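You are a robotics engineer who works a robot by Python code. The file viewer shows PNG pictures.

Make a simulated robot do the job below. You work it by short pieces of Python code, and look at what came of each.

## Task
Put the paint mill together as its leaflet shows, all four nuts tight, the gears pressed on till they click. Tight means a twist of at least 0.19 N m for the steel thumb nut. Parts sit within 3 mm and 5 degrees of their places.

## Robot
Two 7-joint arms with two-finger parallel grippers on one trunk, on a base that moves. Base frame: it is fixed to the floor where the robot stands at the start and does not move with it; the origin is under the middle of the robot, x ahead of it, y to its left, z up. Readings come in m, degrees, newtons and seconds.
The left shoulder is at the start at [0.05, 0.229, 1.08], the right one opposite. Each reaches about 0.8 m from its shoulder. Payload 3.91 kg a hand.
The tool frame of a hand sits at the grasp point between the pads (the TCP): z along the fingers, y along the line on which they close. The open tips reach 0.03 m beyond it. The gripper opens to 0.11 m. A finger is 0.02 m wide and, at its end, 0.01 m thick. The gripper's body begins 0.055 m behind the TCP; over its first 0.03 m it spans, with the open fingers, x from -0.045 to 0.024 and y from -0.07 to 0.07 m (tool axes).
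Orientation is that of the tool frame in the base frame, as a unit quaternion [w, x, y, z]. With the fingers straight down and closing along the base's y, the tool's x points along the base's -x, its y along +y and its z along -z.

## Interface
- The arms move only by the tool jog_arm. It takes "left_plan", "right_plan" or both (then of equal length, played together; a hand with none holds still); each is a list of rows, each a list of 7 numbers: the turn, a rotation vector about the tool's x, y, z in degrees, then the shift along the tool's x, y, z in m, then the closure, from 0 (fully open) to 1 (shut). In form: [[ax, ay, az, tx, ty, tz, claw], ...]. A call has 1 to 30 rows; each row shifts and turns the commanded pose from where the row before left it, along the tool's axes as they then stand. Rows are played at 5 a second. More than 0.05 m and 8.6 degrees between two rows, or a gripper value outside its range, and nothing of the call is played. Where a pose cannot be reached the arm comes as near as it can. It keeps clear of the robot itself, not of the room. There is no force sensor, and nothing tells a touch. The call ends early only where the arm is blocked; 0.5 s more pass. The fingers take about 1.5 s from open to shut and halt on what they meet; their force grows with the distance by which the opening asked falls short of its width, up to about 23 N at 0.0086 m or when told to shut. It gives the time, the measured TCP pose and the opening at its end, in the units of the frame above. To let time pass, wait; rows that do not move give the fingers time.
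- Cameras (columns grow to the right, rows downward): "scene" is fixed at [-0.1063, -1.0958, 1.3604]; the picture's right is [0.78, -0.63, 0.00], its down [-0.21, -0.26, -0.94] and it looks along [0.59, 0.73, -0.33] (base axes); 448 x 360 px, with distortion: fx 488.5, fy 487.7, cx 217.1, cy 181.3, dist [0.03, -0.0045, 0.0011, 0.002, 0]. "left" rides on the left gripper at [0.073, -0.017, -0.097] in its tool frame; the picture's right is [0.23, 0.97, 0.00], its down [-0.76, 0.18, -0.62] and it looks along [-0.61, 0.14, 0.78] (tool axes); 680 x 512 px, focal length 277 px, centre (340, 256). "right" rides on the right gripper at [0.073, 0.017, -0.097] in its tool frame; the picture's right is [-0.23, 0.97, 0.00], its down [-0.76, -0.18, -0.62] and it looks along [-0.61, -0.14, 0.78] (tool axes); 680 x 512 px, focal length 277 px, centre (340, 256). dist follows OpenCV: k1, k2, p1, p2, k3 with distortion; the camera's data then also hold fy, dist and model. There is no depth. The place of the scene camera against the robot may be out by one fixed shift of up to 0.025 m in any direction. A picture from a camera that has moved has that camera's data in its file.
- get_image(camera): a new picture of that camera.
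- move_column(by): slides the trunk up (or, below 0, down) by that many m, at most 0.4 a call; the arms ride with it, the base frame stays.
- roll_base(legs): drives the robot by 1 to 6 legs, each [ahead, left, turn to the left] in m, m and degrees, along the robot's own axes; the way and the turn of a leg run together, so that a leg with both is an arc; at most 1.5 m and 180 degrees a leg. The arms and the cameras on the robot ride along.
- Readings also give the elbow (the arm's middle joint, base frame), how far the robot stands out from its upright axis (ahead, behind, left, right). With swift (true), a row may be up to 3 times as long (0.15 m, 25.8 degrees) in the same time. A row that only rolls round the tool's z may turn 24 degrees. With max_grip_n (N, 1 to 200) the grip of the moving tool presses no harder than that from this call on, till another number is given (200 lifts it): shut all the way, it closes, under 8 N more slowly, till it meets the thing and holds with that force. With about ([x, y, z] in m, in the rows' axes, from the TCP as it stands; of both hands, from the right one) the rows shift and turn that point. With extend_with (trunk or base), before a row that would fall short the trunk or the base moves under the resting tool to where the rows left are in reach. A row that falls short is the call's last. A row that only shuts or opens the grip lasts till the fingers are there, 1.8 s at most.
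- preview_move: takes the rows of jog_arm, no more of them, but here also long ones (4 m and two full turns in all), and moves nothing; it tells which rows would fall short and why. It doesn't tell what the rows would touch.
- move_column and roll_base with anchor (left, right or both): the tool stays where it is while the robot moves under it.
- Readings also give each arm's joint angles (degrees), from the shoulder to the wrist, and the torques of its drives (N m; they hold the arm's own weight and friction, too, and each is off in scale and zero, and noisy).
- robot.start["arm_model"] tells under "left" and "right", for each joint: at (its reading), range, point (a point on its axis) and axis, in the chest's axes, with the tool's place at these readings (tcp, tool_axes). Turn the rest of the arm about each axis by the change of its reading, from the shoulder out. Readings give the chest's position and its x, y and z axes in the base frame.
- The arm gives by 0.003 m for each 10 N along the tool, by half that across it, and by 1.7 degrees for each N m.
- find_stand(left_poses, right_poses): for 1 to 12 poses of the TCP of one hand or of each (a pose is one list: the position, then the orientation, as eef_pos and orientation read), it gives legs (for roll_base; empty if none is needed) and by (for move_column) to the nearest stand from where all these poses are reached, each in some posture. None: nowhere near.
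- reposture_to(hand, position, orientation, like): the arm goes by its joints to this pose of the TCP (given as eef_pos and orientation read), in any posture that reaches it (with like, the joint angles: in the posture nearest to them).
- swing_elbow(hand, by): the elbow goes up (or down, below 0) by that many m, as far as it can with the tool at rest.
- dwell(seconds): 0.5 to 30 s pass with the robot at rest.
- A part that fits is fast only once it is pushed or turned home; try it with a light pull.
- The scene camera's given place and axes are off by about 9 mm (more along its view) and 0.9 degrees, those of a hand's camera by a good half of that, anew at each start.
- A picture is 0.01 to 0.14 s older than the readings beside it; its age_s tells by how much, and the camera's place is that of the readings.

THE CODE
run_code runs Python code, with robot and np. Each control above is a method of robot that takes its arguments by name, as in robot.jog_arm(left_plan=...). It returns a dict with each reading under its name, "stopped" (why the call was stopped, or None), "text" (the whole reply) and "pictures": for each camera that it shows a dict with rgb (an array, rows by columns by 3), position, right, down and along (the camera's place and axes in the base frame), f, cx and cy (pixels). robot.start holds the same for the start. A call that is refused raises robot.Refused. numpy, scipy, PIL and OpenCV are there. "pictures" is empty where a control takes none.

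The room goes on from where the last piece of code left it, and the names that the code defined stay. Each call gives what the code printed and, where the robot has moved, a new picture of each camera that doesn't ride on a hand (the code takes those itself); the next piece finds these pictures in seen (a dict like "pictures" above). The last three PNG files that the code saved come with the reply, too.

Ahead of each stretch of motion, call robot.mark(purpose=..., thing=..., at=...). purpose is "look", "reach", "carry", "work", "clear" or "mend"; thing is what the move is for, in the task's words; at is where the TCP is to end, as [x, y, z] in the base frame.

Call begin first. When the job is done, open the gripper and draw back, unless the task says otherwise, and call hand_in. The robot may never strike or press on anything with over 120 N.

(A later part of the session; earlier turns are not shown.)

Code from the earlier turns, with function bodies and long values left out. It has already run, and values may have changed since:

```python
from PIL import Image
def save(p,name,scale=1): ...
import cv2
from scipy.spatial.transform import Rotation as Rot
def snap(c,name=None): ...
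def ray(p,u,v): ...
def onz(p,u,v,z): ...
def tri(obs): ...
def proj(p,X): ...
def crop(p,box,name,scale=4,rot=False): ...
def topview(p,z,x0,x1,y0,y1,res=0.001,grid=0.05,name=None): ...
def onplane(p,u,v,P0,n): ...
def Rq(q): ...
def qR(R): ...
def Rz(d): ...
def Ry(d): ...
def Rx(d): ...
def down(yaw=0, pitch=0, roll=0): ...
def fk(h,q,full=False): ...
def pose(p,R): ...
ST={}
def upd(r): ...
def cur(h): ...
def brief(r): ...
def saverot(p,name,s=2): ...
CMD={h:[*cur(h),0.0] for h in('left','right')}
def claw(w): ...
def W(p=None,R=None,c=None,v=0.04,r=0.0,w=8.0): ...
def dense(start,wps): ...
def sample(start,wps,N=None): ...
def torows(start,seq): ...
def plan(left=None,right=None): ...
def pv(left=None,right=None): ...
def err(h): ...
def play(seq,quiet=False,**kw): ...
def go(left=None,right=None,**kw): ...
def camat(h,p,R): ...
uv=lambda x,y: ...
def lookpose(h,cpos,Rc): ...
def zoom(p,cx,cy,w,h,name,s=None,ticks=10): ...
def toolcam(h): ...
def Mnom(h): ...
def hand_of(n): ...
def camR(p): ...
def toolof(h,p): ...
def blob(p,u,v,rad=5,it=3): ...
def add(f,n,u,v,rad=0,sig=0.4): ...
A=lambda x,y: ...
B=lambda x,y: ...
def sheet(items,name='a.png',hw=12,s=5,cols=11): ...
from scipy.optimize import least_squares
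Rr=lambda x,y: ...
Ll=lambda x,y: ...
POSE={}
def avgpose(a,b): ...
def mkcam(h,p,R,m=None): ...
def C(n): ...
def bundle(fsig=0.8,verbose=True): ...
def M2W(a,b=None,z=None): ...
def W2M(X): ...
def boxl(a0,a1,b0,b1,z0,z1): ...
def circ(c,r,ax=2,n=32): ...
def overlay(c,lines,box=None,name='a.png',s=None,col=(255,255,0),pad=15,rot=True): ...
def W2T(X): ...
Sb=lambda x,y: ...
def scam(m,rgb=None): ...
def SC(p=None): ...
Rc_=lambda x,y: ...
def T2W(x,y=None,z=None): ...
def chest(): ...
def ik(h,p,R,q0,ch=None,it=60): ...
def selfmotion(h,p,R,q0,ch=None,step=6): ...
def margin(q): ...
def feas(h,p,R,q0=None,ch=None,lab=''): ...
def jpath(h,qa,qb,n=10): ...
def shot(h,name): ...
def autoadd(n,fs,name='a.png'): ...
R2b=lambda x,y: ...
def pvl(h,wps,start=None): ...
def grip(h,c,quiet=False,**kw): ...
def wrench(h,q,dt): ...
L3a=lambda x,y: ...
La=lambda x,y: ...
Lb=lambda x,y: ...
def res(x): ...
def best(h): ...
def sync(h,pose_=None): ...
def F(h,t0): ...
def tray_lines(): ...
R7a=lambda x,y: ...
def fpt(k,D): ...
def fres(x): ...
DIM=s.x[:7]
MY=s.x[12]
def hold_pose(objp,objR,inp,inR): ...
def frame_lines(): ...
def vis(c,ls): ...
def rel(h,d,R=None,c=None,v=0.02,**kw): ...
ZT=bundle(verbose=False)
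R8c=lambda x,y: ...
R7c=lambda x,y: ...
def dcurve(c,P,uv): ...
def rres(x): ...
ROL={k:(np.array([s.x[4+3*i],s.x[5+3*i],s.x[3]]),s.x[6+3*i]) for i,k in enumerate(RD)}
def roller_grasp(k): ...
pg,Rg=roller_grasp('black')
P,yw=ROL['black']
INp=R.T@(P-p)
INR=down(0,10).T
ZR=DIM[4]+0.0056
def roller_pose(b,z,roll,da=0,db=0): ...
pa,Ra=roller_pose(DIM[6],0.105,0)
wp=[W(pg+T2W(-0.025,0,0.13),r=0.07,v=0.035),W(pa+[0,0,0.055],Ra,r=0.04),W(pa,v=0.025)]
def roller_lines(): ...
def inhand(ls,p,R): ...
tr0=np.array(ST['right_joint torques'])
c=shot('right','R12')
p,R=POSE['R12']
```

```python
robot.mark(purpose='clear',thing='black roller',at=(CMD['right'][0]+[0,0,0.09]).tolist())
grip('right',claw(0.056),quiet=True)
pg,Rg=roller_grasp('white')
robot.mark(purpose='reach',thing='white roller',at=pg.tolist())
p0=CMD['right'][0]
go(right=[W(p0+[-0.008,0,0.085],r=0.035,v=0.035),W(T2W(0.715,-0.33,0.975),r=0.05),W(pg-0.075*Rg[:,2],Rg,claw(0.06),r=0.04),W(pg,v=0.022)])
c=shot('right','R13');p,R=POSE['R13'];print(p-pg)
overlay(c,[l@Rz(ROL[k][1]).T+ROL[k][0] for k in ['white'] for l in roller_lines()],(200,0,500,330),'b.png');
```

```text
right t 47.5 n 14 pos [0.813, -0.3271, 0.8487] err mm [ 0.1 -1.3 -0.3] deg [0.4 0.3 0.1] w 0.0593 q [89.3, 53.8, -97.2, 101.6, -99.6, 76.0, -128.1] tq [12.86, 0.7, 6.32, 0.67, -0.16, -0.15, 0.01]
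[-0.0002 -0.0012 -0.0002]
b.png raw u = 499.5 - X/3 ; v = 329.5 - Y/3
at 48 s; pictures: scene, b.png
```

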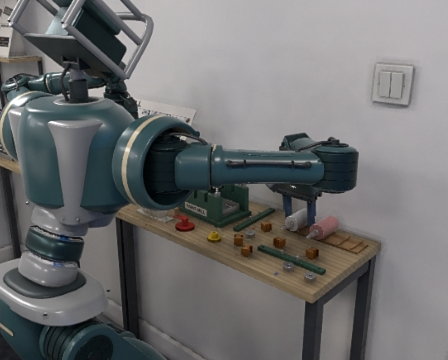

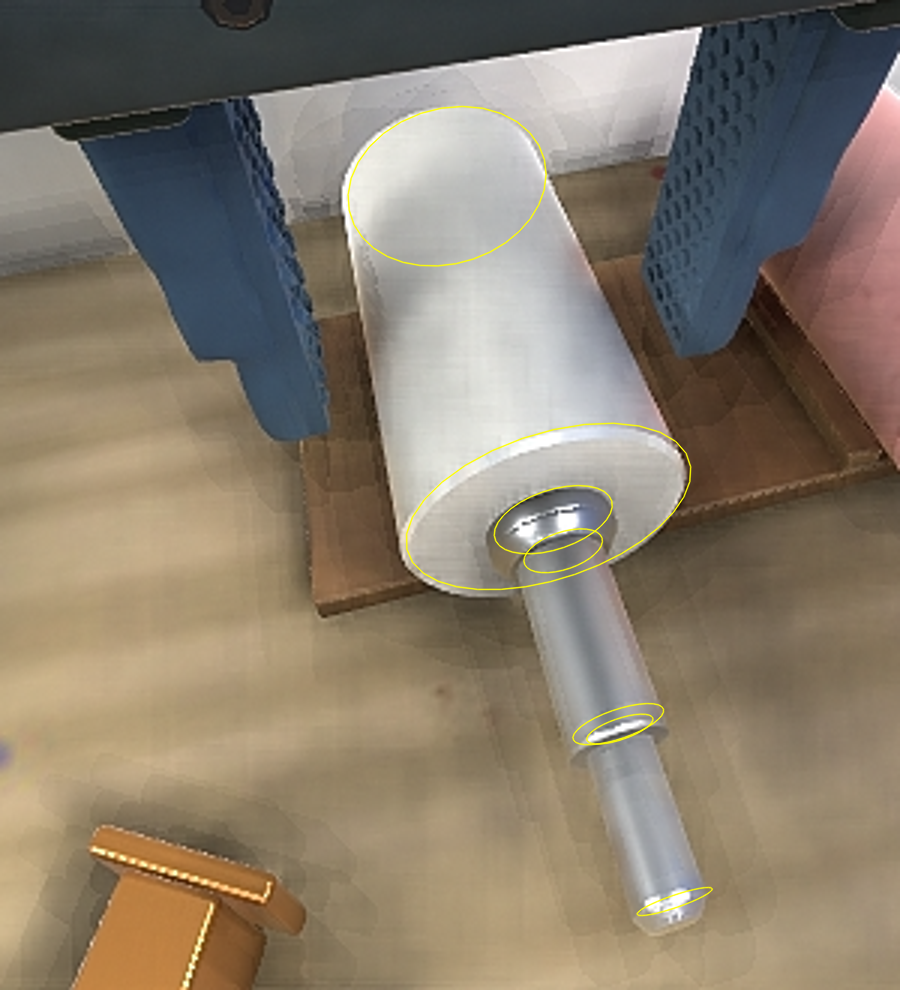

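```python
def gridbox(x0,x1,y0,y1,z0,z1,st=0.004):
    g=[np.linspace(a,b,max(2,int(abs(b-a)/st)+1)) for a,b in((x0,x1),(y0,y1),(z0,z1))];G=np.stack(np.meshgrid(*g,indexing='ij'),-1)
    m=np.zeros(G.shape[:3],bool);m[[0,-1]]=1;m[:,[0,-1]]=1;m[:,:,[0,-1]]=1;return G[m]
def cylpts(r,z0,z1): return np.vstack([circ([0,0,z],r,2,24) for z in np.linspace(z0,z1,8)])
def hand_pts(h,w):
    sy=1 if h=='right' else -1
    f=[]
    for s in(-1,1): f+=[gridbox(-.01,.01,s*w/2,s*(w/2+.01),0.012,0.03,0.002),gridbox(-.01,.01,s*w/2,s*(w/2+.016),-0.055,0.012,0.003)]
    sp=np.array([[np.cos(a)*np.cos(b),np.sin(a)*np.cos(b),np.sin(b)] for a in np.linspace(0,6.28,16) for b in np.linspace(-1.5,1.5,9)])
    return dict(finger=np.vstack(f),body=np.vstack([gridbox(-.024,.024,-.06,.06,-0.095,-0.055),gridbox(-.045,-.024,-.015,.015,-0.095,-0.055)]),
      wrist=np.vstack([cylpts(0.036,-0.16,-0.095),sp*0.058+[0,0,-0.19]]),cam=np.vstack([gridbox(0.062,0.102,sy*0.001,sy*0.04,-0.128,-0.088),gridbox(0.03,0.07,0,sy*0.018,-0.135,-0.11)]))
def sdbox(P,lo,hi):
    d=np.maximum(np.array(lo)-P,P-np.array(hi));return np.linalg.norm(np.maximum(d,0),axis=1)+np.minimum(d.max(1),0)
def sdcyl(P,c,r,h0,h1,ax=2):
    o=[k for k in range(3) if k!=ax];d=np.stack([np.linalg.norm(P[:,o]-c,axis=1)-r,np.maximum(h0-P[:,ax],P[:,ax]-h1)],1);return np.linalg.norm(np.maximum(d,0),axis=1)+np.minimum(d.max(1),0)
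PLACED=dict(rollers=[1],bars=False,nuts=[],extra={})
def env(P):
    M=W2M(P);T=W2T(P);A_,Bs,zs=DIM[:3];o={}
    o['table']=sdbox(T,[0.5136,-0.64,ZT-0.04],[0.84,1.2,ZT]);o['wall']=0.84-T[:,0]
    Q=np.stack([(T[:,0]-0.642)*0.492+(T[:,2]-0.802)*0.8706,T[:,1],(T[:,0]-0.642)*0.8706-(T[:,2]-0.802)*0.492],1)
    o['leaflet']=np.minimum(sdbox(Q,[0,-0.033,0],[0.30,0.39,0.004]),sdbox(T,[0.642,-0.033,ZT],[0.83,0.39,ZT+0.004]))
    o['frame']=np.minimum.reduce([sdbox(M,[-.061,-.1,0],[.061,.1,.022])]+[sdbox(M,[s*A_-.008,-.089,0],[s*A_+.008,.089,.0855]) for s in(-1,1)])
    o['stud']=np.minimum.reduce([np.minimum(sdcyl(M,[s*A_,t*Bs],0.003,0.08,zs),sdcyl(M,[s*A_,t*Bs],0.008,0.08,0.0963)) for s in(-1,1) for t in(-1,1)])
    o['tray']=np.minimum.reduce([sdbox(M,[-.043,t*.075-.001,0],[.043,t*.075+.001,.037]) for t in(-1,1)])
    if PLACED['rollers']: o['roller']=np.minimum.reduce([np.minimum(sdcyl(M,[k*DIM[6],0.068],0.0205,-.037,.037,0),sdcyl(M,[k*DIM[6],0.068],0.0055,-.081,.062,0)) for k in PLACED['rollers']])
    if PLACED['bars']: o['bar']=np.minimum.reduce([sdbox(M,[s*A_-.008,-.089,.096],[s*A_+.008,.089,.107]) for s in(-1,1)]+[sdcyl(M,[s*A_,t*.021],.003,.1,.116) for s in(-1,1) for t in(-1,1)])
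    if PLACED['nuts']: o['nut']=np.minimum.reduce([sdcyl(M,[s*A_,t*Bs],0.014,0.106,0.122) for s,t in PLACED['nuts']])
    for k,fn in PLACED['extra'].items(): o[k]=fn(P)
    return o
def clear(h,seq,w=None,lim=0.02):
    m={}
    for i,(p,R,c) in enumerate(seq):
        for k,P in hand_pts(h,w if w is not None else 0.11*(1-c)).items():
            for e,d in env(P@R.T+p).items():
                if d.min()<m.get((k,e),(lim,))[0]: m[(k,e)]=(round(float(d.min()),4),i)
    print(h,len(seq),{f'{a}/{b}':v for (a,b),v in m.items()})
INp=np.array([0.0002,0,0.025])
pa,Ra=roller_pose(0,0.105,48);pe,_=roller_pose(0,0.068,48)
wp=[W(pg+T2W(-0.03,0,0.125),r=0.07,v=0.035),W(pa+[0,0,0.06],Ra,r=0.04),W(pa,v=0.025)]
clear('right',plan(right=wp+[W(pe,v=0.01)])['right'],0.041);clear('right',[(pe-t*Ra[:,2],Ra,0) for t in np.linspace(0,0.06,7)],0.05)
pv(right=wp+[W(pe)]);
```

```text
right 17 {'body/stud': (0.0059, 16), 'body/frame': (0.006, 16), 'finger/roller': (0.0042, 16), 'finger/frame': (0.0189, 16), 'wrist/stud': (0.0189, 16)}
right 7 {'finger/frame': (0.0156, 0), 'finger/roller': (0.0042, 0), 'body/frame': (0.006, 0), 'body/stud': (0.0059, 0), 'wrist/stud': (0.0189, 0), 'finger/stud': (0.0199, 5)}
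{'right': 14} every row is in reach
at 48 s; pictures: scene
```

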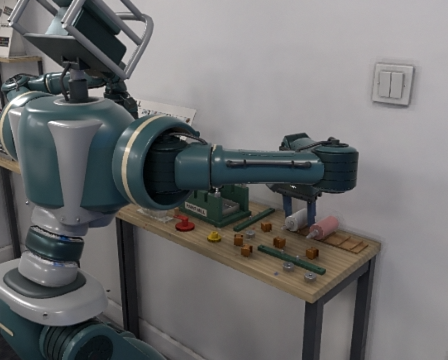

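```python
grip('right',1.0)
robot.mark(purpose='carry',thing='white roller',at=pe.tolist())
go(right=wp)
c=shot('right','R14');p,R=POSE['R14']
overlay(c,vis(c,[M2W(l) for l in frame_lines()])+inhand(roller_lines(),p,R),(130,0,580,330),'a.png',3)
print(W2M(R@INp+p),Rot.from_matrix(Rz(MY).T@R@INR).as_euler('xyz',degrees=True))
```

```text
right t 48.3 n 1 pos [0.814, -0.3269, 0.8491] err mm [ 1.1 -1.1  0.1] deg [0.8 0.2 0.1] w 0.0403 q [89.3, 53.9, -97.1, 101.7, -99.4, 75.7, -128.3] tq [11.37, 1.31, 5.59, -0.65, -0.47, 0.33, -0.14]
right t 51.4 n 13 pos [0.701, -0.1092, 0.9181] err mm [-1.2  0.8 -0.3] deg [0.2 0.1 0. ] w 0.0403 q [82.4, 47.3, -88.2, 120.8, -99.6, 40.5, -94.3] tq [13.3, 0.22, 7.79, 1.24, -0.03, -1.3, -0.03]
a.png raw u = 579.5 - X/3 ; v = 329.5 - Y/3
[-0.0012  0.0007  0.1052] [48.1534  0.1572 -0.0547]
at 51 s; pictures: scene, a.png
```

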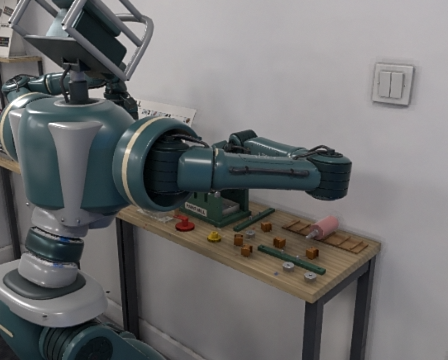

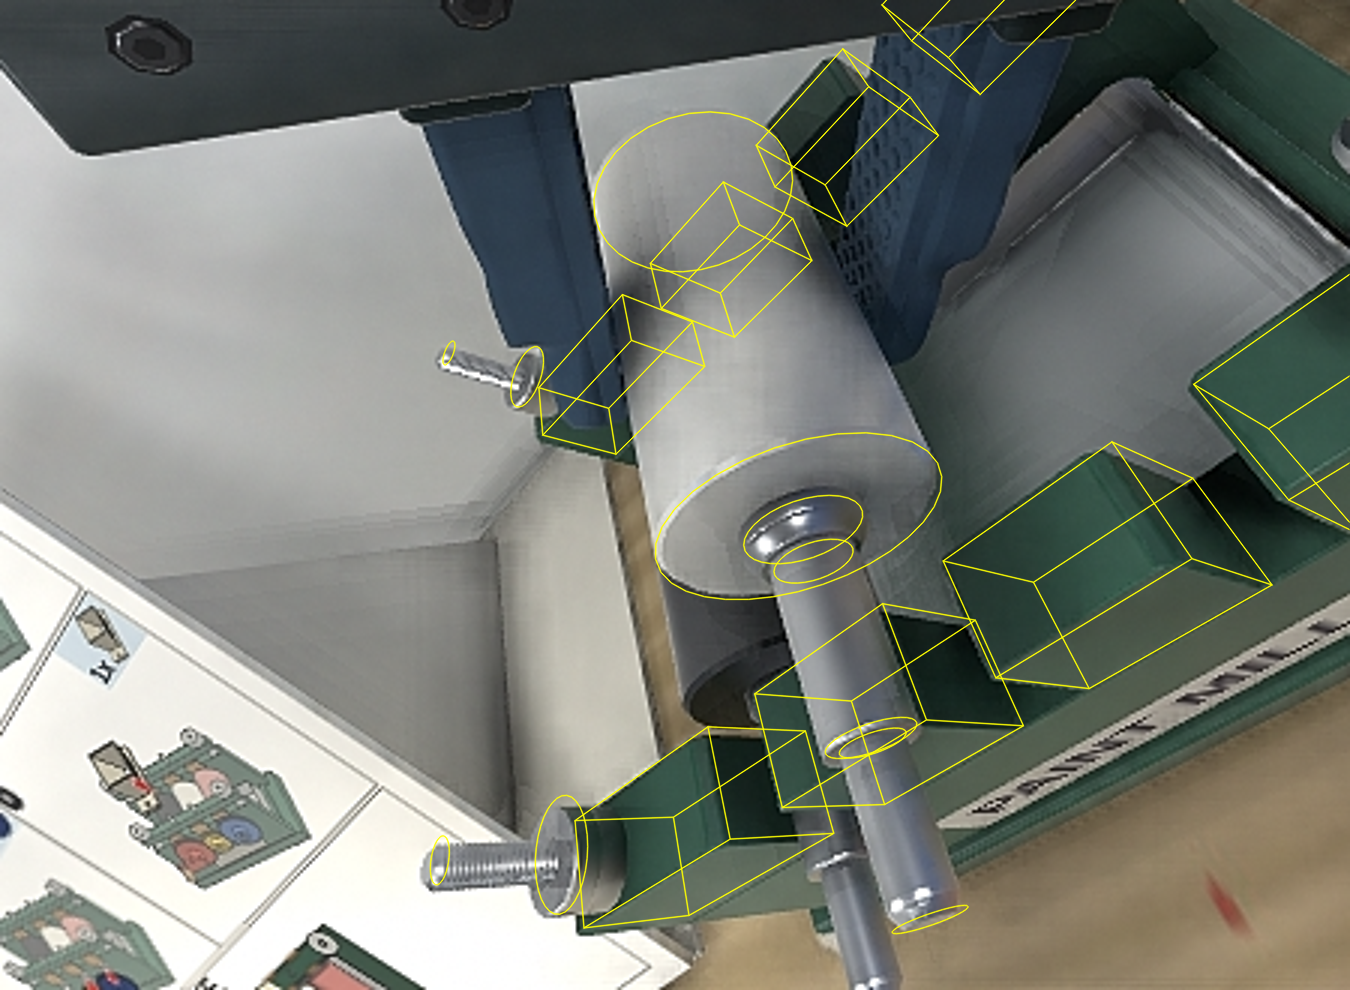

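```python
tr0=np.array(ST['right_joint torques'])
p0=CMD['right'][0]+Rz(MY)@[0.0005,-0.0003,0]
go(right=[W(p0+[0,0,-0.015],v=0.012),W(p0+[0,0,-0.037],v=0.007)])
print(F('right',tr0))
c=shot('right','R15');p,R=POSE['R15']
overlay(c,vis(c,[M2W(l) for l in frame_lines()])+inhand(roller_lines(),p,R),(130,0,580,330),'a.png',3)
print(W2M(R@INp+p))
```

```text
right t 52.9 n 6 pos [0.7015, -0.1093, 0.8831] err mm [-1.2  0.9  1.7] deg [ 0.3 -0.1  0.3] w 0.0403 q [77.9, 47.0, -90.2, 119.5, -104.2, 37.1, -95.5] tq [12.17, 1.71, 7.02, 1.19, -0.04, -0.84, 0.07]
(array([-1.2111, -4.0052, -1.3395]), array([ 0.2259, -0.0921, -0.2036]))
a.png raw u = 579.5 - X/3 ; v = 329.5 - Y/3
[-0.001   0.0006  0.0699]
at 53 s; pictures: scene, a.png
```

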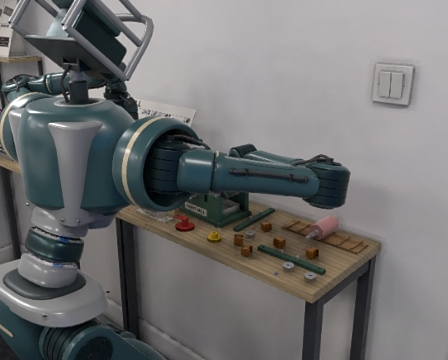

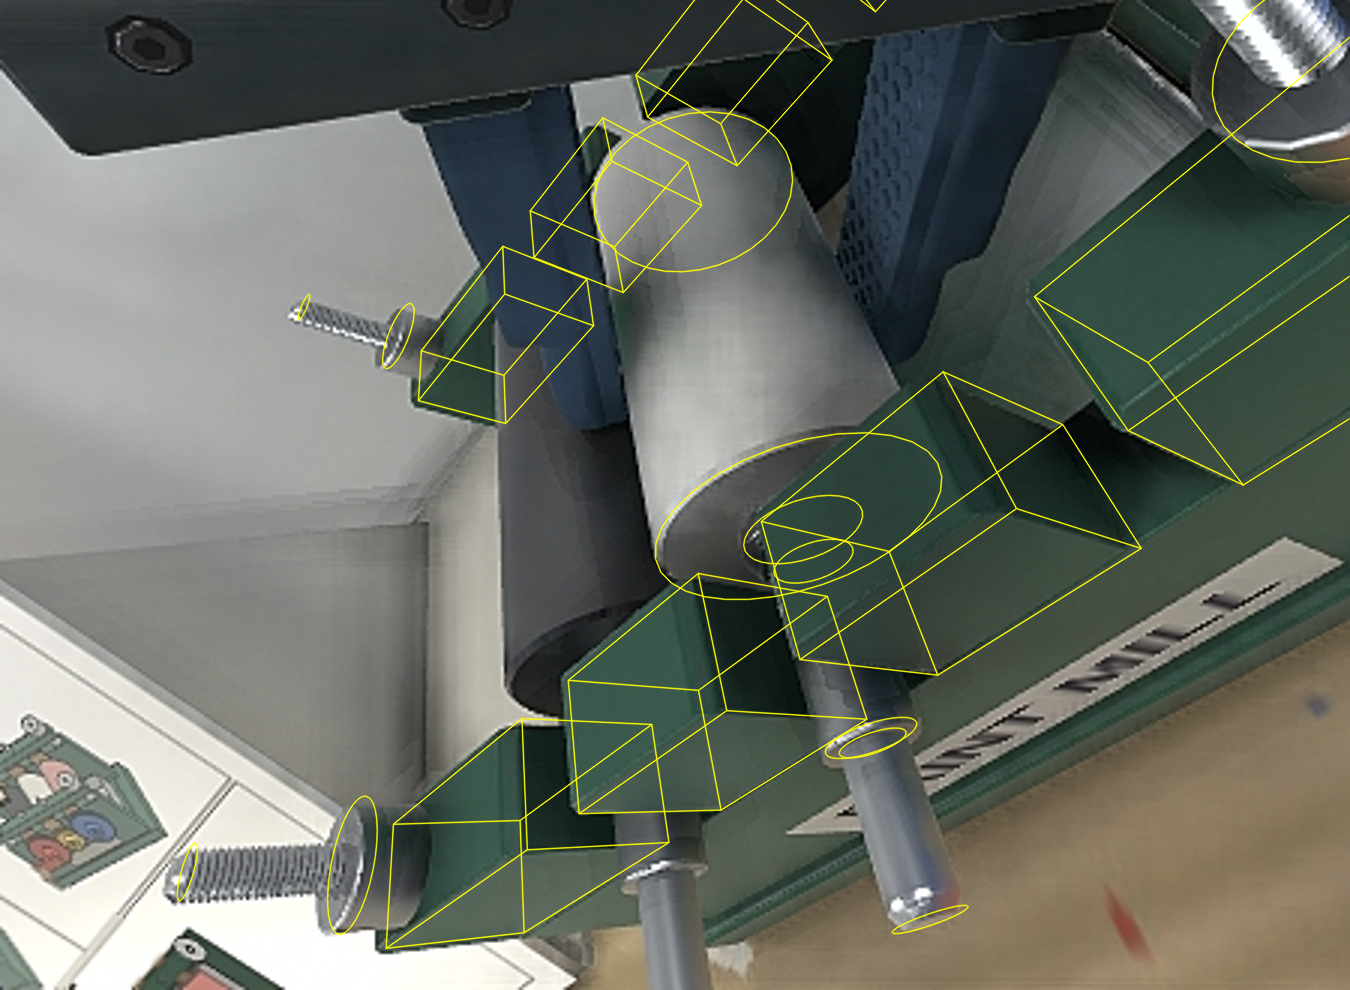

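```python
PLACED['rollers']=[1,0]
p0,R_=CMD['right'][0],CMD['right'][1]
robot.mark(purpose='clear',thing='white roller',at=(p0-0.07*R_[:,2]).tolist())
grip('right',claw(0.05),quiet=True)
pg,Rg=roller_grasp('pink')
wp=[W(p0-0.05*R_[:,2],r=0.02,v=0.025),W(p0-0.11*R_[:,2]+[0,0,0.015],r=0.03),W(pg-0.085*Rg[:,2],Rg,claw(0.06),r=0.04),W(pg,v=0.022)]
clear('right',plan(right=wp)['right'])
robot.mark(purpose='reach',thing='pink roller',at=pg.tolist())
go(right=wp)
c=shot('right','R16');p,R=POSE['R16'];print(p-pg)
overlay(c,[l@Rz(ROL[k][1]).T+ROL[k][0] for k in ['pink'] for l in roller_lines()],(200,0,500,330),'b.png');
```

```text
right 15 {'finger/roller': (0.0049, 0), 'body/frame': (0.0102, 0), 'body/stud': (0.0089, 0)}
right t 56.9 n 15 pos [0.8232, -0.4008, 0.8489] err mm [-0.1 -0.8 -0.1] deg [ 0.4 -0.1 -0. ] w 0.0605 q [87.8, 63.3, -95.0, 99.8, -98.4, 75.2, -139.9] tq [11.35, 0.92, 6.38, 0.61, -0.18, -0.21, -0.04]
[-0.0003 -0.0008 -0.0003]
b.png raw u = 499.5 - X/3 ; v = 329.5 - Y/3
at 57 s; pictures: scene, b.png
```

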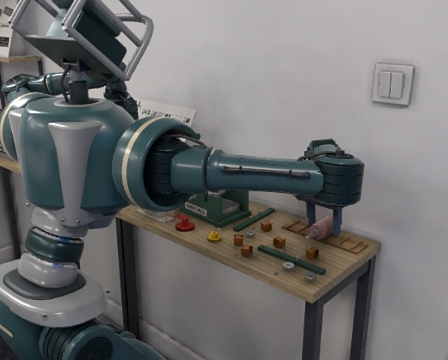

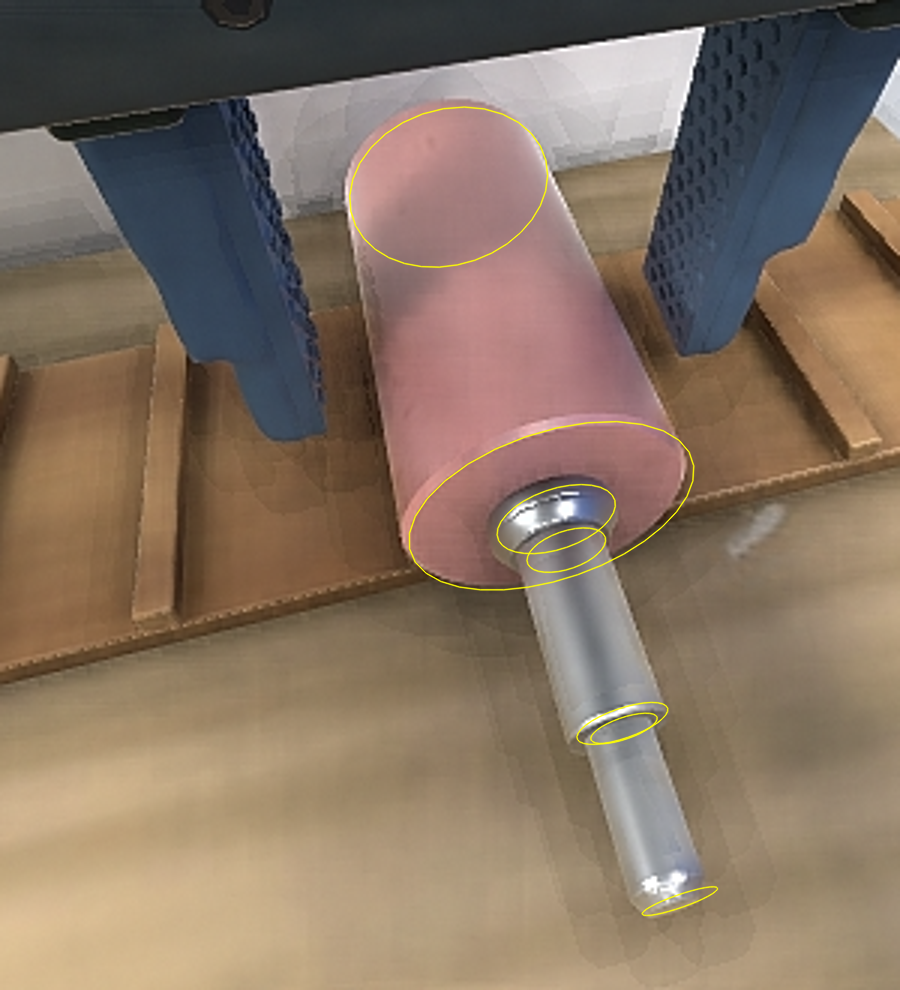

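```python
INp=np.array([-0.001,0,0.025])
pa,Ra=roller_pose(-DIM[6],0.10,48,0.0003,-0.0002);pe,_=roller_pose(-DIM[6],0.068,48)
wp=[W(pg+T2W(-0.03,0,0.125),r=0.07,v=0.035),W(pa+[0,0,0.06],Ra,r=0.04),W(pa,v=0.025)]
clear('right',plan(right=wp+[W(pe,v=0.01)])['right'],0.041)
grip('right',1.0)
robot.mark(purpose='carry',thing='pink roller',at=pe.tolist())
go(right=wp)
c=shot('right','R17');p,R=POSE['R17']
overlay(c,vis(c,[M2W(l) for l in frame_lines()])+inhand(roller_lines(),p,R),(130,0,580,330),'a.png',3)
print(W2M(R@INp+p),Rot.from_matrix(Rz(MY).T@R@INR).as_euler('xyz',degrees=True))
```

```text
right 17 {'finger/roller': (0.004, 16), 'finger/tray': (0.0112, 16), 'body/stud': (0.0168, 16), 'finger/frame': (0.0188, 16)}
right t 57.7 n 1 pos [0.8238, -0.3999, 0.8494] err mm [0.5 0.1 0.4] deg [0.3 0.1 0.1] w 0.0406 q [87.8, 63.1, -95.0, 99.7, -98.2, 75.5, -140.1] tq [11.52, 1.92, 5.92, -0.46, -0.49, 0.18, -0.04]
right t 61.0 n 14 pos [0.7029, -0.1532, 0.9142] err mm [-1.5 -1.1  0.9] deg [ 0.2  0.2 -0.1] w 0.0403 q [79.9, 55.9, -87.0, 123.3, -93.7, 39.8, -104.0] tq [12.39, 1.14, 7.68, 1.49, 0.07, -1.29, -0.03]
a.png raw u = 579.5 - X/3 ; v = 329.5 - Y/3
[-0.0017 -0.0436  0.1005] [48.2176  0.1956  0.0366]
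at 61 s; pictures: scene, a.png
```

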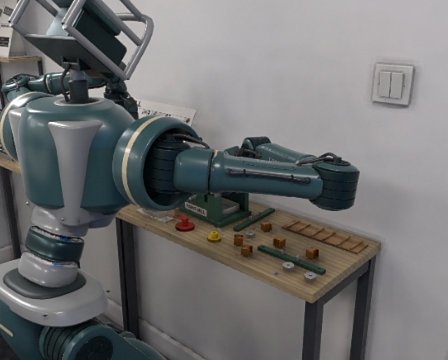

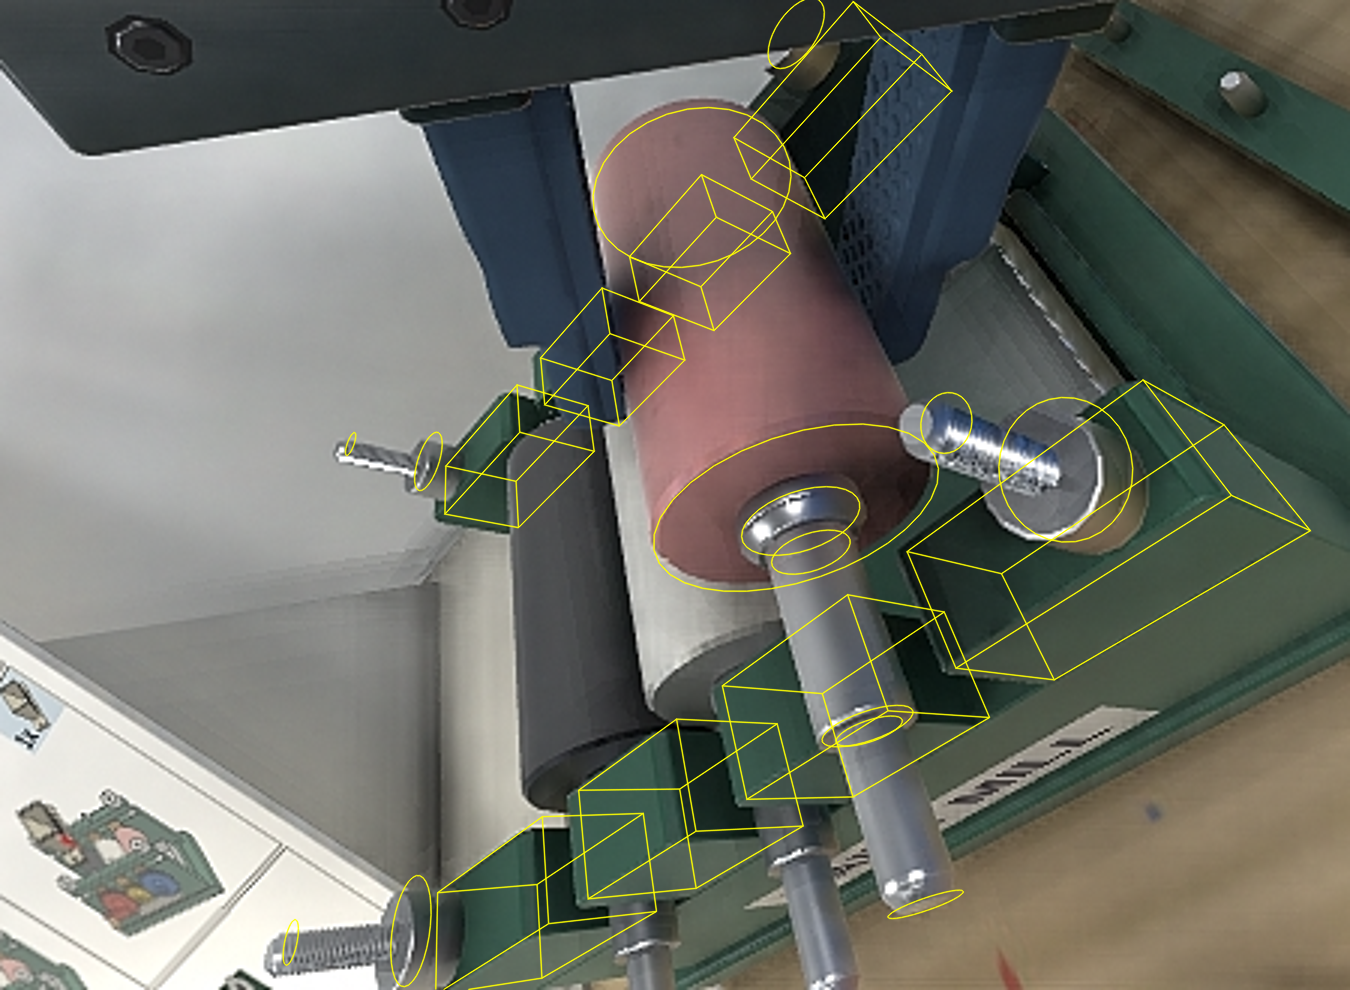

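```python
def fixframe(c,pts,u0,v0,s,dz=0.001,yaw=0.15):
    def res(x):
        return np.concatenate([np.ravel([(proj(c,M2W(Rz(x[3])@(fpt(k,DIM) if isinstance(k,str) else k)+x[:3]))[0]-[u0-X/s,v0-Y/s])/0.6 for k,X,Y in pts]),[x[2]/dz,x[3]/yaw]])
    r=least_squares(res,np.zeros(4),x_scale=[.001]*3+[1]);print('frame offset mm',(r.x[:3]*1000).round(1),'yaw',r.x[3].round(2),'res',(r.fun[:-2]*0.6).round(1));return r.x
fixframe(C('R17'),[('cFR',1043,475),('sFR',917,431),('sFL',270,957),('cFL',398,955),('sRL',340,454),('cRL',418,468)],579.5,329.5,3)
fixframe(C('R15'),[('sFL',170,877),('cFL',338,873),('sRL',294,313),('cRL',388,342)],579.5,329.5,3)
fixframe(C('R12'),[('sFL',438,479),('cFL',497,607)],579.5,329.5,3)
fixframe(C('R11'),[('sFL',528,662),('cFL',565,738),('sRR',1190,20),('cRR',1163,102)],579.5,329.5,3);
```

```text
frame offset mm [-1.1  2.2  2.1] yaw 0.47 res [ 0.6 -0.4 -1.4 -0.5 -0.6 -1.1  1.1  3.   0.9  0.1  0.6 -0.7]
frame offset mm [-0.   2.7  1.1] yaw 0.01 res [-0.4 -0.9  0.4  1.   0.  -0.2 -0.2  0.1]
frame offset mm [-0.5 -1.   1.3] yaw -0.0 res [ 0.2 -0.9 -0.3  0.9]
frame offset mm [ 1.   0.2 -0.8] yaw 0.28 res [-0.4 -1.1  0.9  1.5 -0.9 -0.3  0.1  0.1]
at 61 s; pictures: none, as the robot has not moved
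```

```python
tr0=np.array(ST['right_joint torques'])
p0=CMD['right'][0]+Rz(MY)@[0.0,0.0032,0]
go(right=[W(p0+[0,0,-0.007],v=0.008),W(p0+[0,0,-0.031],v=0.007)])
print(F('right',tr0))
c=shot('right','R18');p,R=POSE['R18']
overlay(c,vis(c,[M2W(l) for l in frame_lines()])+inhand(roller_lines(),p,R),(130,0,580,330),'a.png',3)
print(W2M(R@INp+p))
```

```text
right t 62.9 n 6 pos [0.704, -0.1495, 0.8825] err mm [-0.2 -0.6  0.2] deg [0.3 0.1 0. ] w 0.0403 q [78.6, 54.8, -90.8, 122.1, -97.6, 35.9, -103.4] tq [11.61, 0.57, 7.58, 1.97, 0.05, -1.61, 0.04]
(array([-0.8171,  2.1601, -1.4707]), array([ 0.2343, -0.1621, -0.2317]))
a.png raw u = 579.5 - X/3 ; v = 329.5 - Y/3
[-0.0001 -0.0404  0.0692]
at 63 s; pictures: scene, a.png
```

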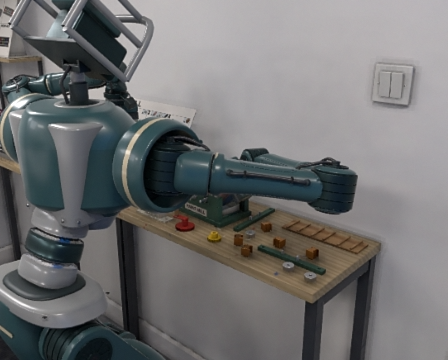

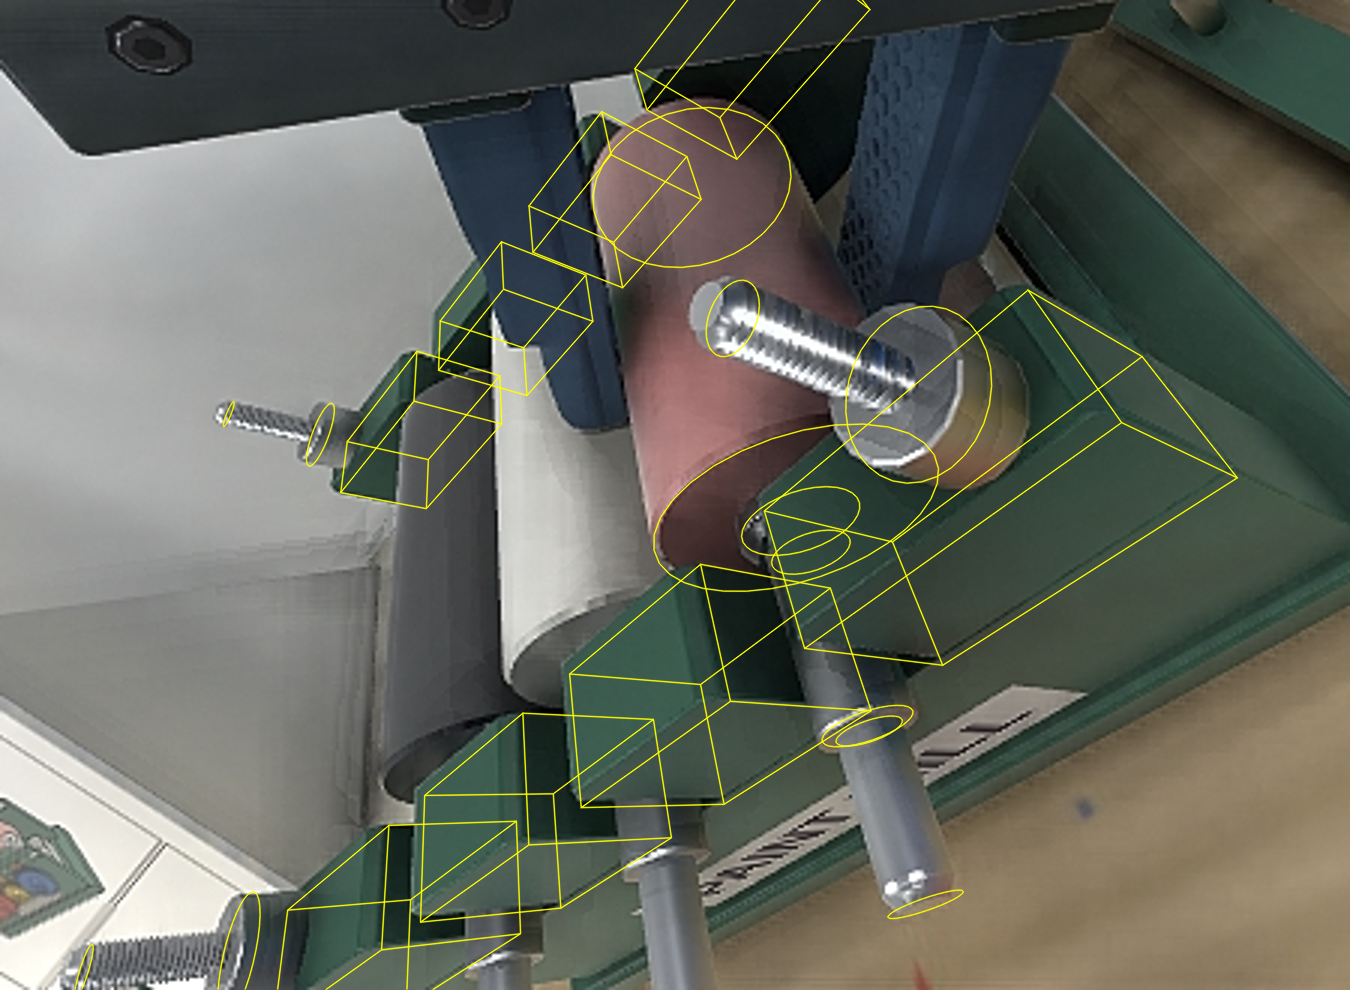

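```python
BLK0={'B1':onz(C('R1'),*Rc_(325,395),0.818),'B2':onz(C('R1'),*Rc_(665,527),0.818),'B3':onz(C('R1'),*Rc_(965,438),0.818),'B4':onz(C('R1'),*Rc_(412,822),0.818),'B5':onz(C('R1'),*Rc_(667,920),0.818),'B6':onz(C('L11'),*A(775,636),0.818)}
for k in BLK0: print(k,BLK0[k],W2T(BLK0[k]))
def tiles(items,name,hw=26,s=8,cols=3,lines=None):
    T_=[]
    for lab,n,X in items:
        c=C(n) if isinstance(n,str) else n;u,v=np.round(proj(c,X)[0])
        M=np.array([[-s,0,s*hw+s*u],[0,-s,s*hw+s*v]],float)
        t=cv2.warpAffine(np.ascontiguousarray(c['rgb']),M,(2*hw*s,2*hw*s),flags=cv2.INTER_CUBIC)
        if lines is not None:
            for l in lines(lab):
                q=proj(c,l);q=np.stack([s*hw-s*(q[:,0]-u),s*hw-s*(q[:,1]-v)],1);cv2.polylines(t,[np.round(q*16).astype(np.int32)],False,(0,255,255),1,cv2.LINE_AA,4)
        cv2.putText(t,f'{lab} {n if isinstance(n,str) else ""}',(2,13),0,0.5,(255,0,255),1);T_.append(t)
        k=len(T_)-1;TIL[k]=(n,u+hw+(k%cols)*2*hw,v+hw+(k//cols)*2*hw,s)
    while len(T_)%cols: T_.append(np.zeros_like(T_[0]))
    Image.fromarray(np.vstack([np.hstack(T_[i:i+cols]) for i in range(0,len(T_),cols)])).save(name)
TIL={}
def tuv(k,X,Y): n,u0,v0,s=TIL[k];return n,u0-X/s,v0-Y/s
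tiles([('B1','R7',BLK0['B1']),('B2','R7',BLK0['B2']),('B3','R7',BLK0['B3']),('B1','R8',BLK0['B1']),('B2','R8',BLK0['B2']),('B3','R8',BLK0['B3']),('B4','R1',BLK0['B4']),('B5','R1',BLK0['B5']),('B6','L11',BLK0['B6'])],'a.png')
```

```text
B1 [ 0.7387 -0.2815  0.818 ] [ 0.6917 -0.3828  0.818 ]
B2 [ 0.696 -0.368  0.818] [ 0.6372 -0.4624  0.818 ]
B3 [ 0.7173 -0.4565  0.818 ] [ 0.6458 -0.553   0.818 ]
B4 [ 0.6284 -0.2928  0.818 ] [ 0.5809 -0.3784  0.818 ]
B5 [ 0.6059 -0.3472  0.818 ] [ 0.5509 -0.4291  0.818 ]
B6 [0.5895 0.1019 0.818 ] [0.5979 0.0178 0.818 ]
at 63 s; pictures: a.png
```

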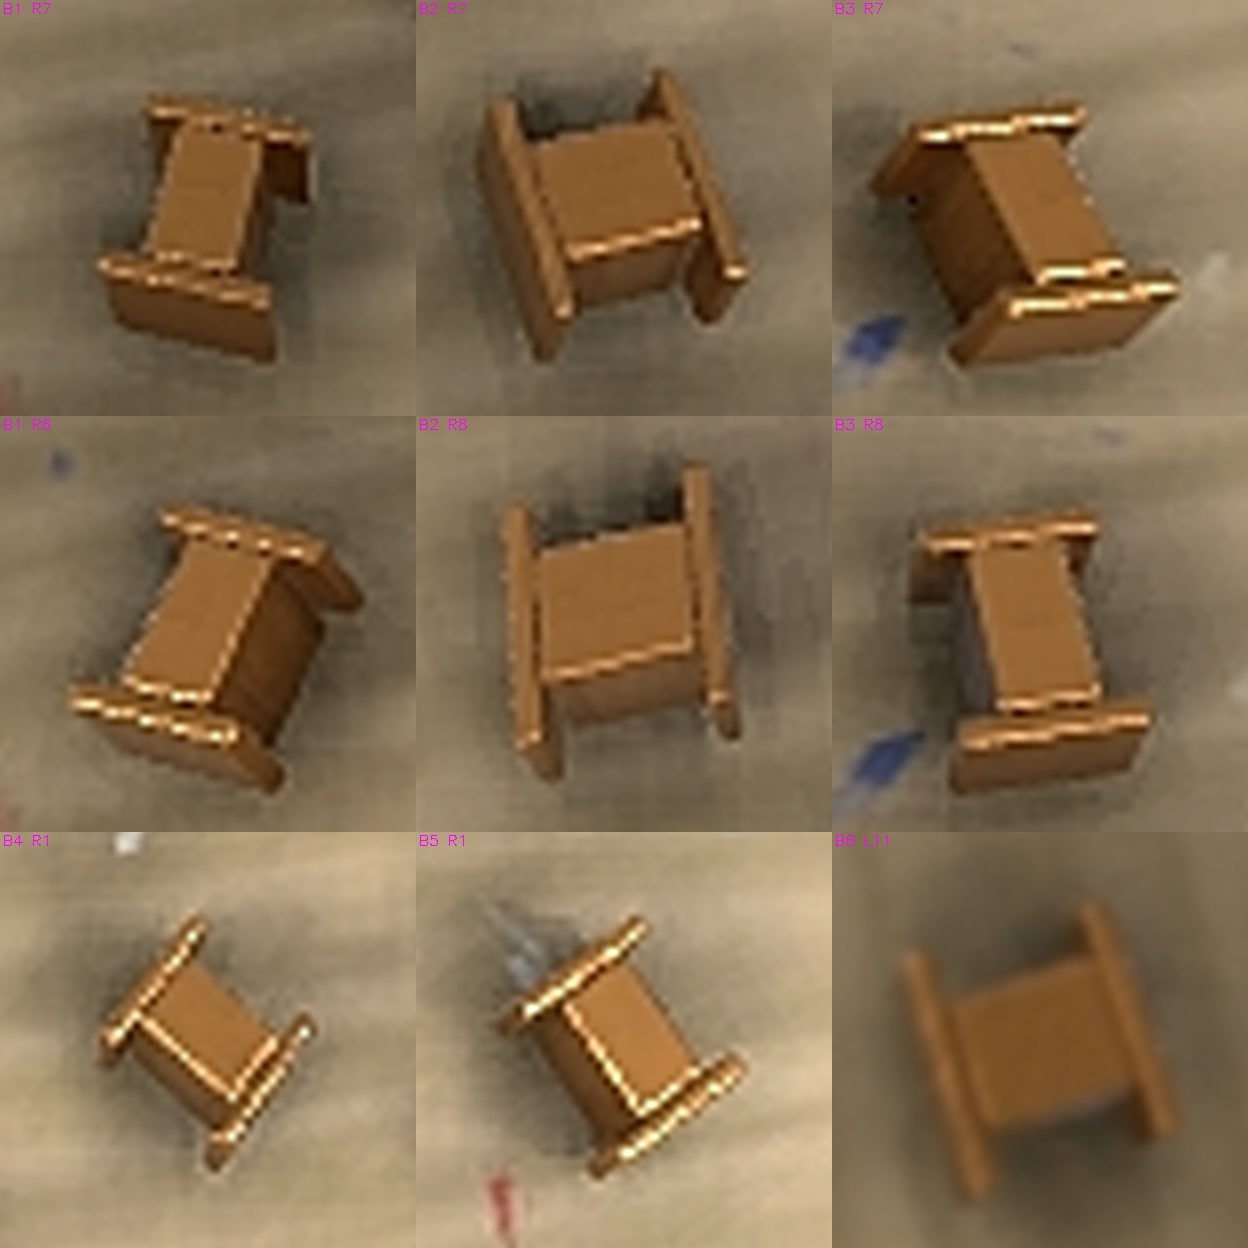

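```python
BO={0:('B1',[(148,103),(311,134),(98,262),(271,296)]),1:('B2',[(500,98),(563,318),(661,67),(738,277)]),2:('B3',[(915,132),(1085,110),(1005,302),(1178,280)]),
3:('B1',[(164,514),(327,550),(72,697),(240,733)]),4:('B2',[(514,503),(531,748),(696,464),(720,705)]),5:('B3',[(920,541),(1097,520),(962,736),(1152,713)]),
6:('B4',[(103,1040),(200,918),(220,1143),(310,1015)]),7:('B5',[(520,1012),(643,919),(618,1156),(743,1060)]),8:('B6',[(915,948),(980,1200),(1092,900),(1168,1135)])}
def blockfit(P):
    cen=P.mean(0);w=(P[1]-P[0]+P[3]-P[2])/2;l=(P[2]+P[3]-P[0]-P[1])/2
    a1=np.degrees(np.arctan2(w[1],w[0]))+90;a2=np.degrees(np.arctan2(l[1],l[0]));a1=(a1+90)%180-90;a2=(a2-a1+90)%180-90+a1
    return cen,a1,a2,np.linalg.norm(w),np.linalg.norm(l)
for i,j in((0,3),(1,4),(2,5)):
    P=np.array([tri([(C(tuv(i,*a)[0]),*tuv(i,*a)[1:]),(C(tuv(j,*b)[0]),*tuv(j,*b)[1:])])[0] for a,b in zip(BO[i][1],BO[j][1])]);print(BO[i][0],P[:,2]-ZT,blockfit(P))
HB=0.022
BLK={}
for i in BO:
    P=np.array([onz(C(tuv(i,*a)[0]),*tuv(i,*a)[1:],ZT+HB) for a in BO[i][1]]);f=blockfit(P);print(BO[i][0],f);BLK.setdefault(BO[i][0],[]).append([*f[0],(f[1]+f[2])/2])
BLK={k:np.mean(v,0) for k,v in BLK.items()}
for i,pts in((4,[(538,551),(684,525),(545,680),(696,645)]),(5,[(968,552),(1061,543),(1000,709),(1101,697)])):
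    print(blockfit(np.array([onz(C(tuv(i,*a)[0]),*tuv(i,*a)[1:],ZT+HB) for a in pts])))
print(BLK)
```

```text
B1 [0.0245 0.0236 0.0226 0.0234] (array([ 0.7385, -0.2818,  0.8206]), np.float64(-15.90674390770026), np.float64(-19.745253089875447), np.float64(0.02198145265107046), np.float64(0.020040865362559862))
B2 [0.0252 0.0215 0.0233 0.0232] (array([ 0.6974, -0.3674,  0.8203]), np.float64(-85.30206643707257), np.float64(-84.86393917554489), np.float64(0.02159372054189733), np.float64(0.02024570935325382))
B3 [0.0232 0.0252 0.0258 0.0246] (array([ 0.7162, -0.4553,  0.8217]), np.float64(0.23734018020746817), np.float64(0.5121168525741098), np.float64(0.021569913222147286), np.float64(0.020359772922399703))
B1 (array([ 0.7393, -0.2817,  0.819 ]), np.float64(-16.125742377575023), np.float64(-19.373517020637735), np.float64(0.022123226944509182), np.float64(0.0203296590174987))
B2 (array([ 0.6979, -0.3677,  0.819 ]), np.float64(-86.45105063382599), np.float64(-85.18942414481816), np.float64(0.022053576607187153), np.float64(0.020299170346269768))
B3 (array([ 0.7171, -0.4567,  0.819 ]), np.float64(1.059988085993794), np.float64(1.871550850240638), np.float64(0.02199295885756769), np.float64(0.020105529175806682))
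B1 (array([ 0.739 , -0.2812,  0.819 ]), np.float64(-15.965664083026013), np.float64(-17.905157785038682), np.float64(0.02211410897720265), np.float64(0.020502913341105978))
B2 (array([ 0.6977, -0.3672,  0.819 ]), np.float64(-84.71375107402957), np.float64(-85.09198495984211), np.float64(0.022070235563189572), np.float64(0.02034629534157077))
B3 (array([ 0.717 , -0.4558,  0.819 ]), np.float64(0.36999734713339194), np.float64(0.9089176824790002), np.float64(0.021855797259481644), np.float64(0.020352729902436598))
B4 (array([ 0.6298, -0.293 ,  0.819 ]), np.float64(45.57164157661657), np.float64(46.72477568263261), np.float64(0.022206924263970595), np.float64(0.020384380235440196))
B5 (array([ 0.6068, -0.3483,  0.819 ]), np.float64(28.012582291423485), np.float64(28.285092884416372), np.float64(0.022633079641016313), np.float64(0.02033194913572522))
B6 (array([0.5892, 0.102 , 0.819 ]), np.float64(11.553464423674626), np.float64(12.609819868988268), np.float64(0.022356546386878357), np.float64(0.020302827209722377))
(array([ 0.6978, -0.3673,  0.819 ]), np.float64(4.154841580218715), np.float64(4.765019152328819), np.float64(0.016283044357116996), np.float64(0.011306386051648364))
(array([ 0.7171, -0.4558,  0.819 ]), np.float64(-0.2236228309359518), np.float64(-0.26343065636304175), np.float64(0.011526672246033279), np.float64(0.01629563767314602))
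{'B1': array([  0.7392,  -0.2815,   0.819 , -17.3425]), 'B2': array([  0.6978,  -0.3674,   0.819 , -85.3616]), 'B3': array([ 0.717 , -0.4563,  0.819 ,  1.0526]), 'B4': array([ 0.6298, -0.293 ,  0.819 , 46.1482]), 'B5': array([ 0.6068, -0.3483,  0.819 , 28.1488]), 'B6': array([ 0.5892,  0.102 ,  0.819 , 12.0816])}
at 63 s; pictures: none, as the robot has not moved
```

```python
PLACED['rollers']=[1,0,-1];HB=0.0235
BLK['B1'][:2]+=[-0.0005,-0.0002];BLK['B3'][:2]+=[-0.0006,0.0007];BLK['B2'][:2]+=[-0.0003,0];BLK['B1'][3]=-16.5
OV=0.0085
def block_grasp(k,yaw): return np.array([BLK[k][0],BLK[k][1],ZT+HB-OV+0.03]),down(yaw)
p0,R_=CMD['right'][0],CMD['right'][1]
robot.mark(purpose='clear',thing='pink roller',at=(p0-0.07*R_[:,2]).tolist())
grip('right',claw(0.05),quiet=True)
pg,Rg=block_grasp('B1',BLK['B1'][3]-90);pl,Rl=block_grasp('B6',BLK['B6'][3]+90)
wr=[W(p0-0.05*R_[:,2],r=0.02,v=0.025),W(p0-0.10*R_[:,2]+[0,0,0.02],r=0.03),W(pg+[0,0,0.10],down(-70),claw(0.04),r=0.03),W(pg+[0,0,0.035],Rg,claw(0.036),r=0.02,w=12),W(pg,v=0.018)]
sync('left')
wl=[W(pl+[0,0,0.07],Rl,claw(0.036),r=0.04),W(pl,v=0.018)]
wr[3]['w']=8
sq=plan(left=wl,right=wr);clear('right',sq['right']);clear('left',sq['left']);pv(left=wl,right=wr);
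```

```text
right 22 {'finger/tray': (0.0121, 0), 'finger/roller': (0.002, 0), 'finger/table': (0.015, 21)}
left 22 {'finger/table': (0.015, 21), 'finger/leaflet': (0.0186, 21)}
{'left': 22, 'right': 22} every row is in reach
at 63 s; pictures: scene
```

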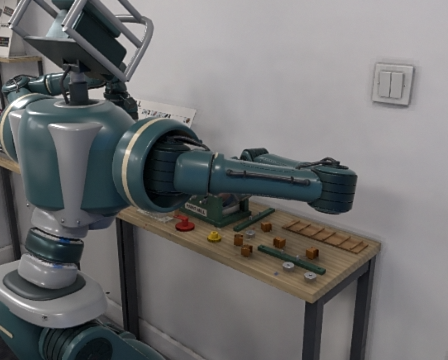

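```python
robot.mark(purpose='reach',thing='bearing blocks',at=pg.tolist())
play(sq)
def block_lines():
    return boxl(-0.01165,-0.00865,-0.011,0.011,-HB,0)+boxl(0.00865,0.01165,-0.011,0.011,-HB,0)+[np.array([[-.00865,s*.0057,0],[.00865,s*.0057,0]]) for s in(-1,1)]
def blkW(k): return [l@Rz(BLK[k][3]).T+[BLK[k][0],BLK[k][1],ZT+HB] for l in block_lines()]
a=overlay(shot('right','R19'),blkW('B1'),(265,130,425,260),None,4);b=overlay(shot('left','L12'),blkW('B6'),(255,130,415,260),None,4)
Image.fromarray(np.hstack([b,a])).save('a.png')
```

```text
left t 68.3 n 22 pos [0.5885, 0.1019, 0.8425] err mm [-0.7 -0.1  0.5] deg [-0.   0.2 -0.2] w 0.0372 q [88.3, 56.7, -98.4, 127.4, -96.7, 82.9, -17.2] tq [7.33, -0.9, 6.0, 0.81, -0.06, -0.12, -0.13]
right t 68.3 n 22 pos [0.7388, -0.282, 0.8411] err mm [ 0.1 -0.3 -0.9] deg [ 0.3  0.  -0.2] w 0.0356 q [90.4, 49.3, -99.7, 109.8, -92.8, 80.9, -2.3] tq [12.04, 0.42, 6.17, 0.53, -0.06, -0.05, -0.1]
None raw u = 424.5 - X/4 ; v = 259.5 - Y/4
None raw u = 414.5 - X/4 ; v = 259.5 - Y/4
at 68 s; pictures: scene, a.png
```

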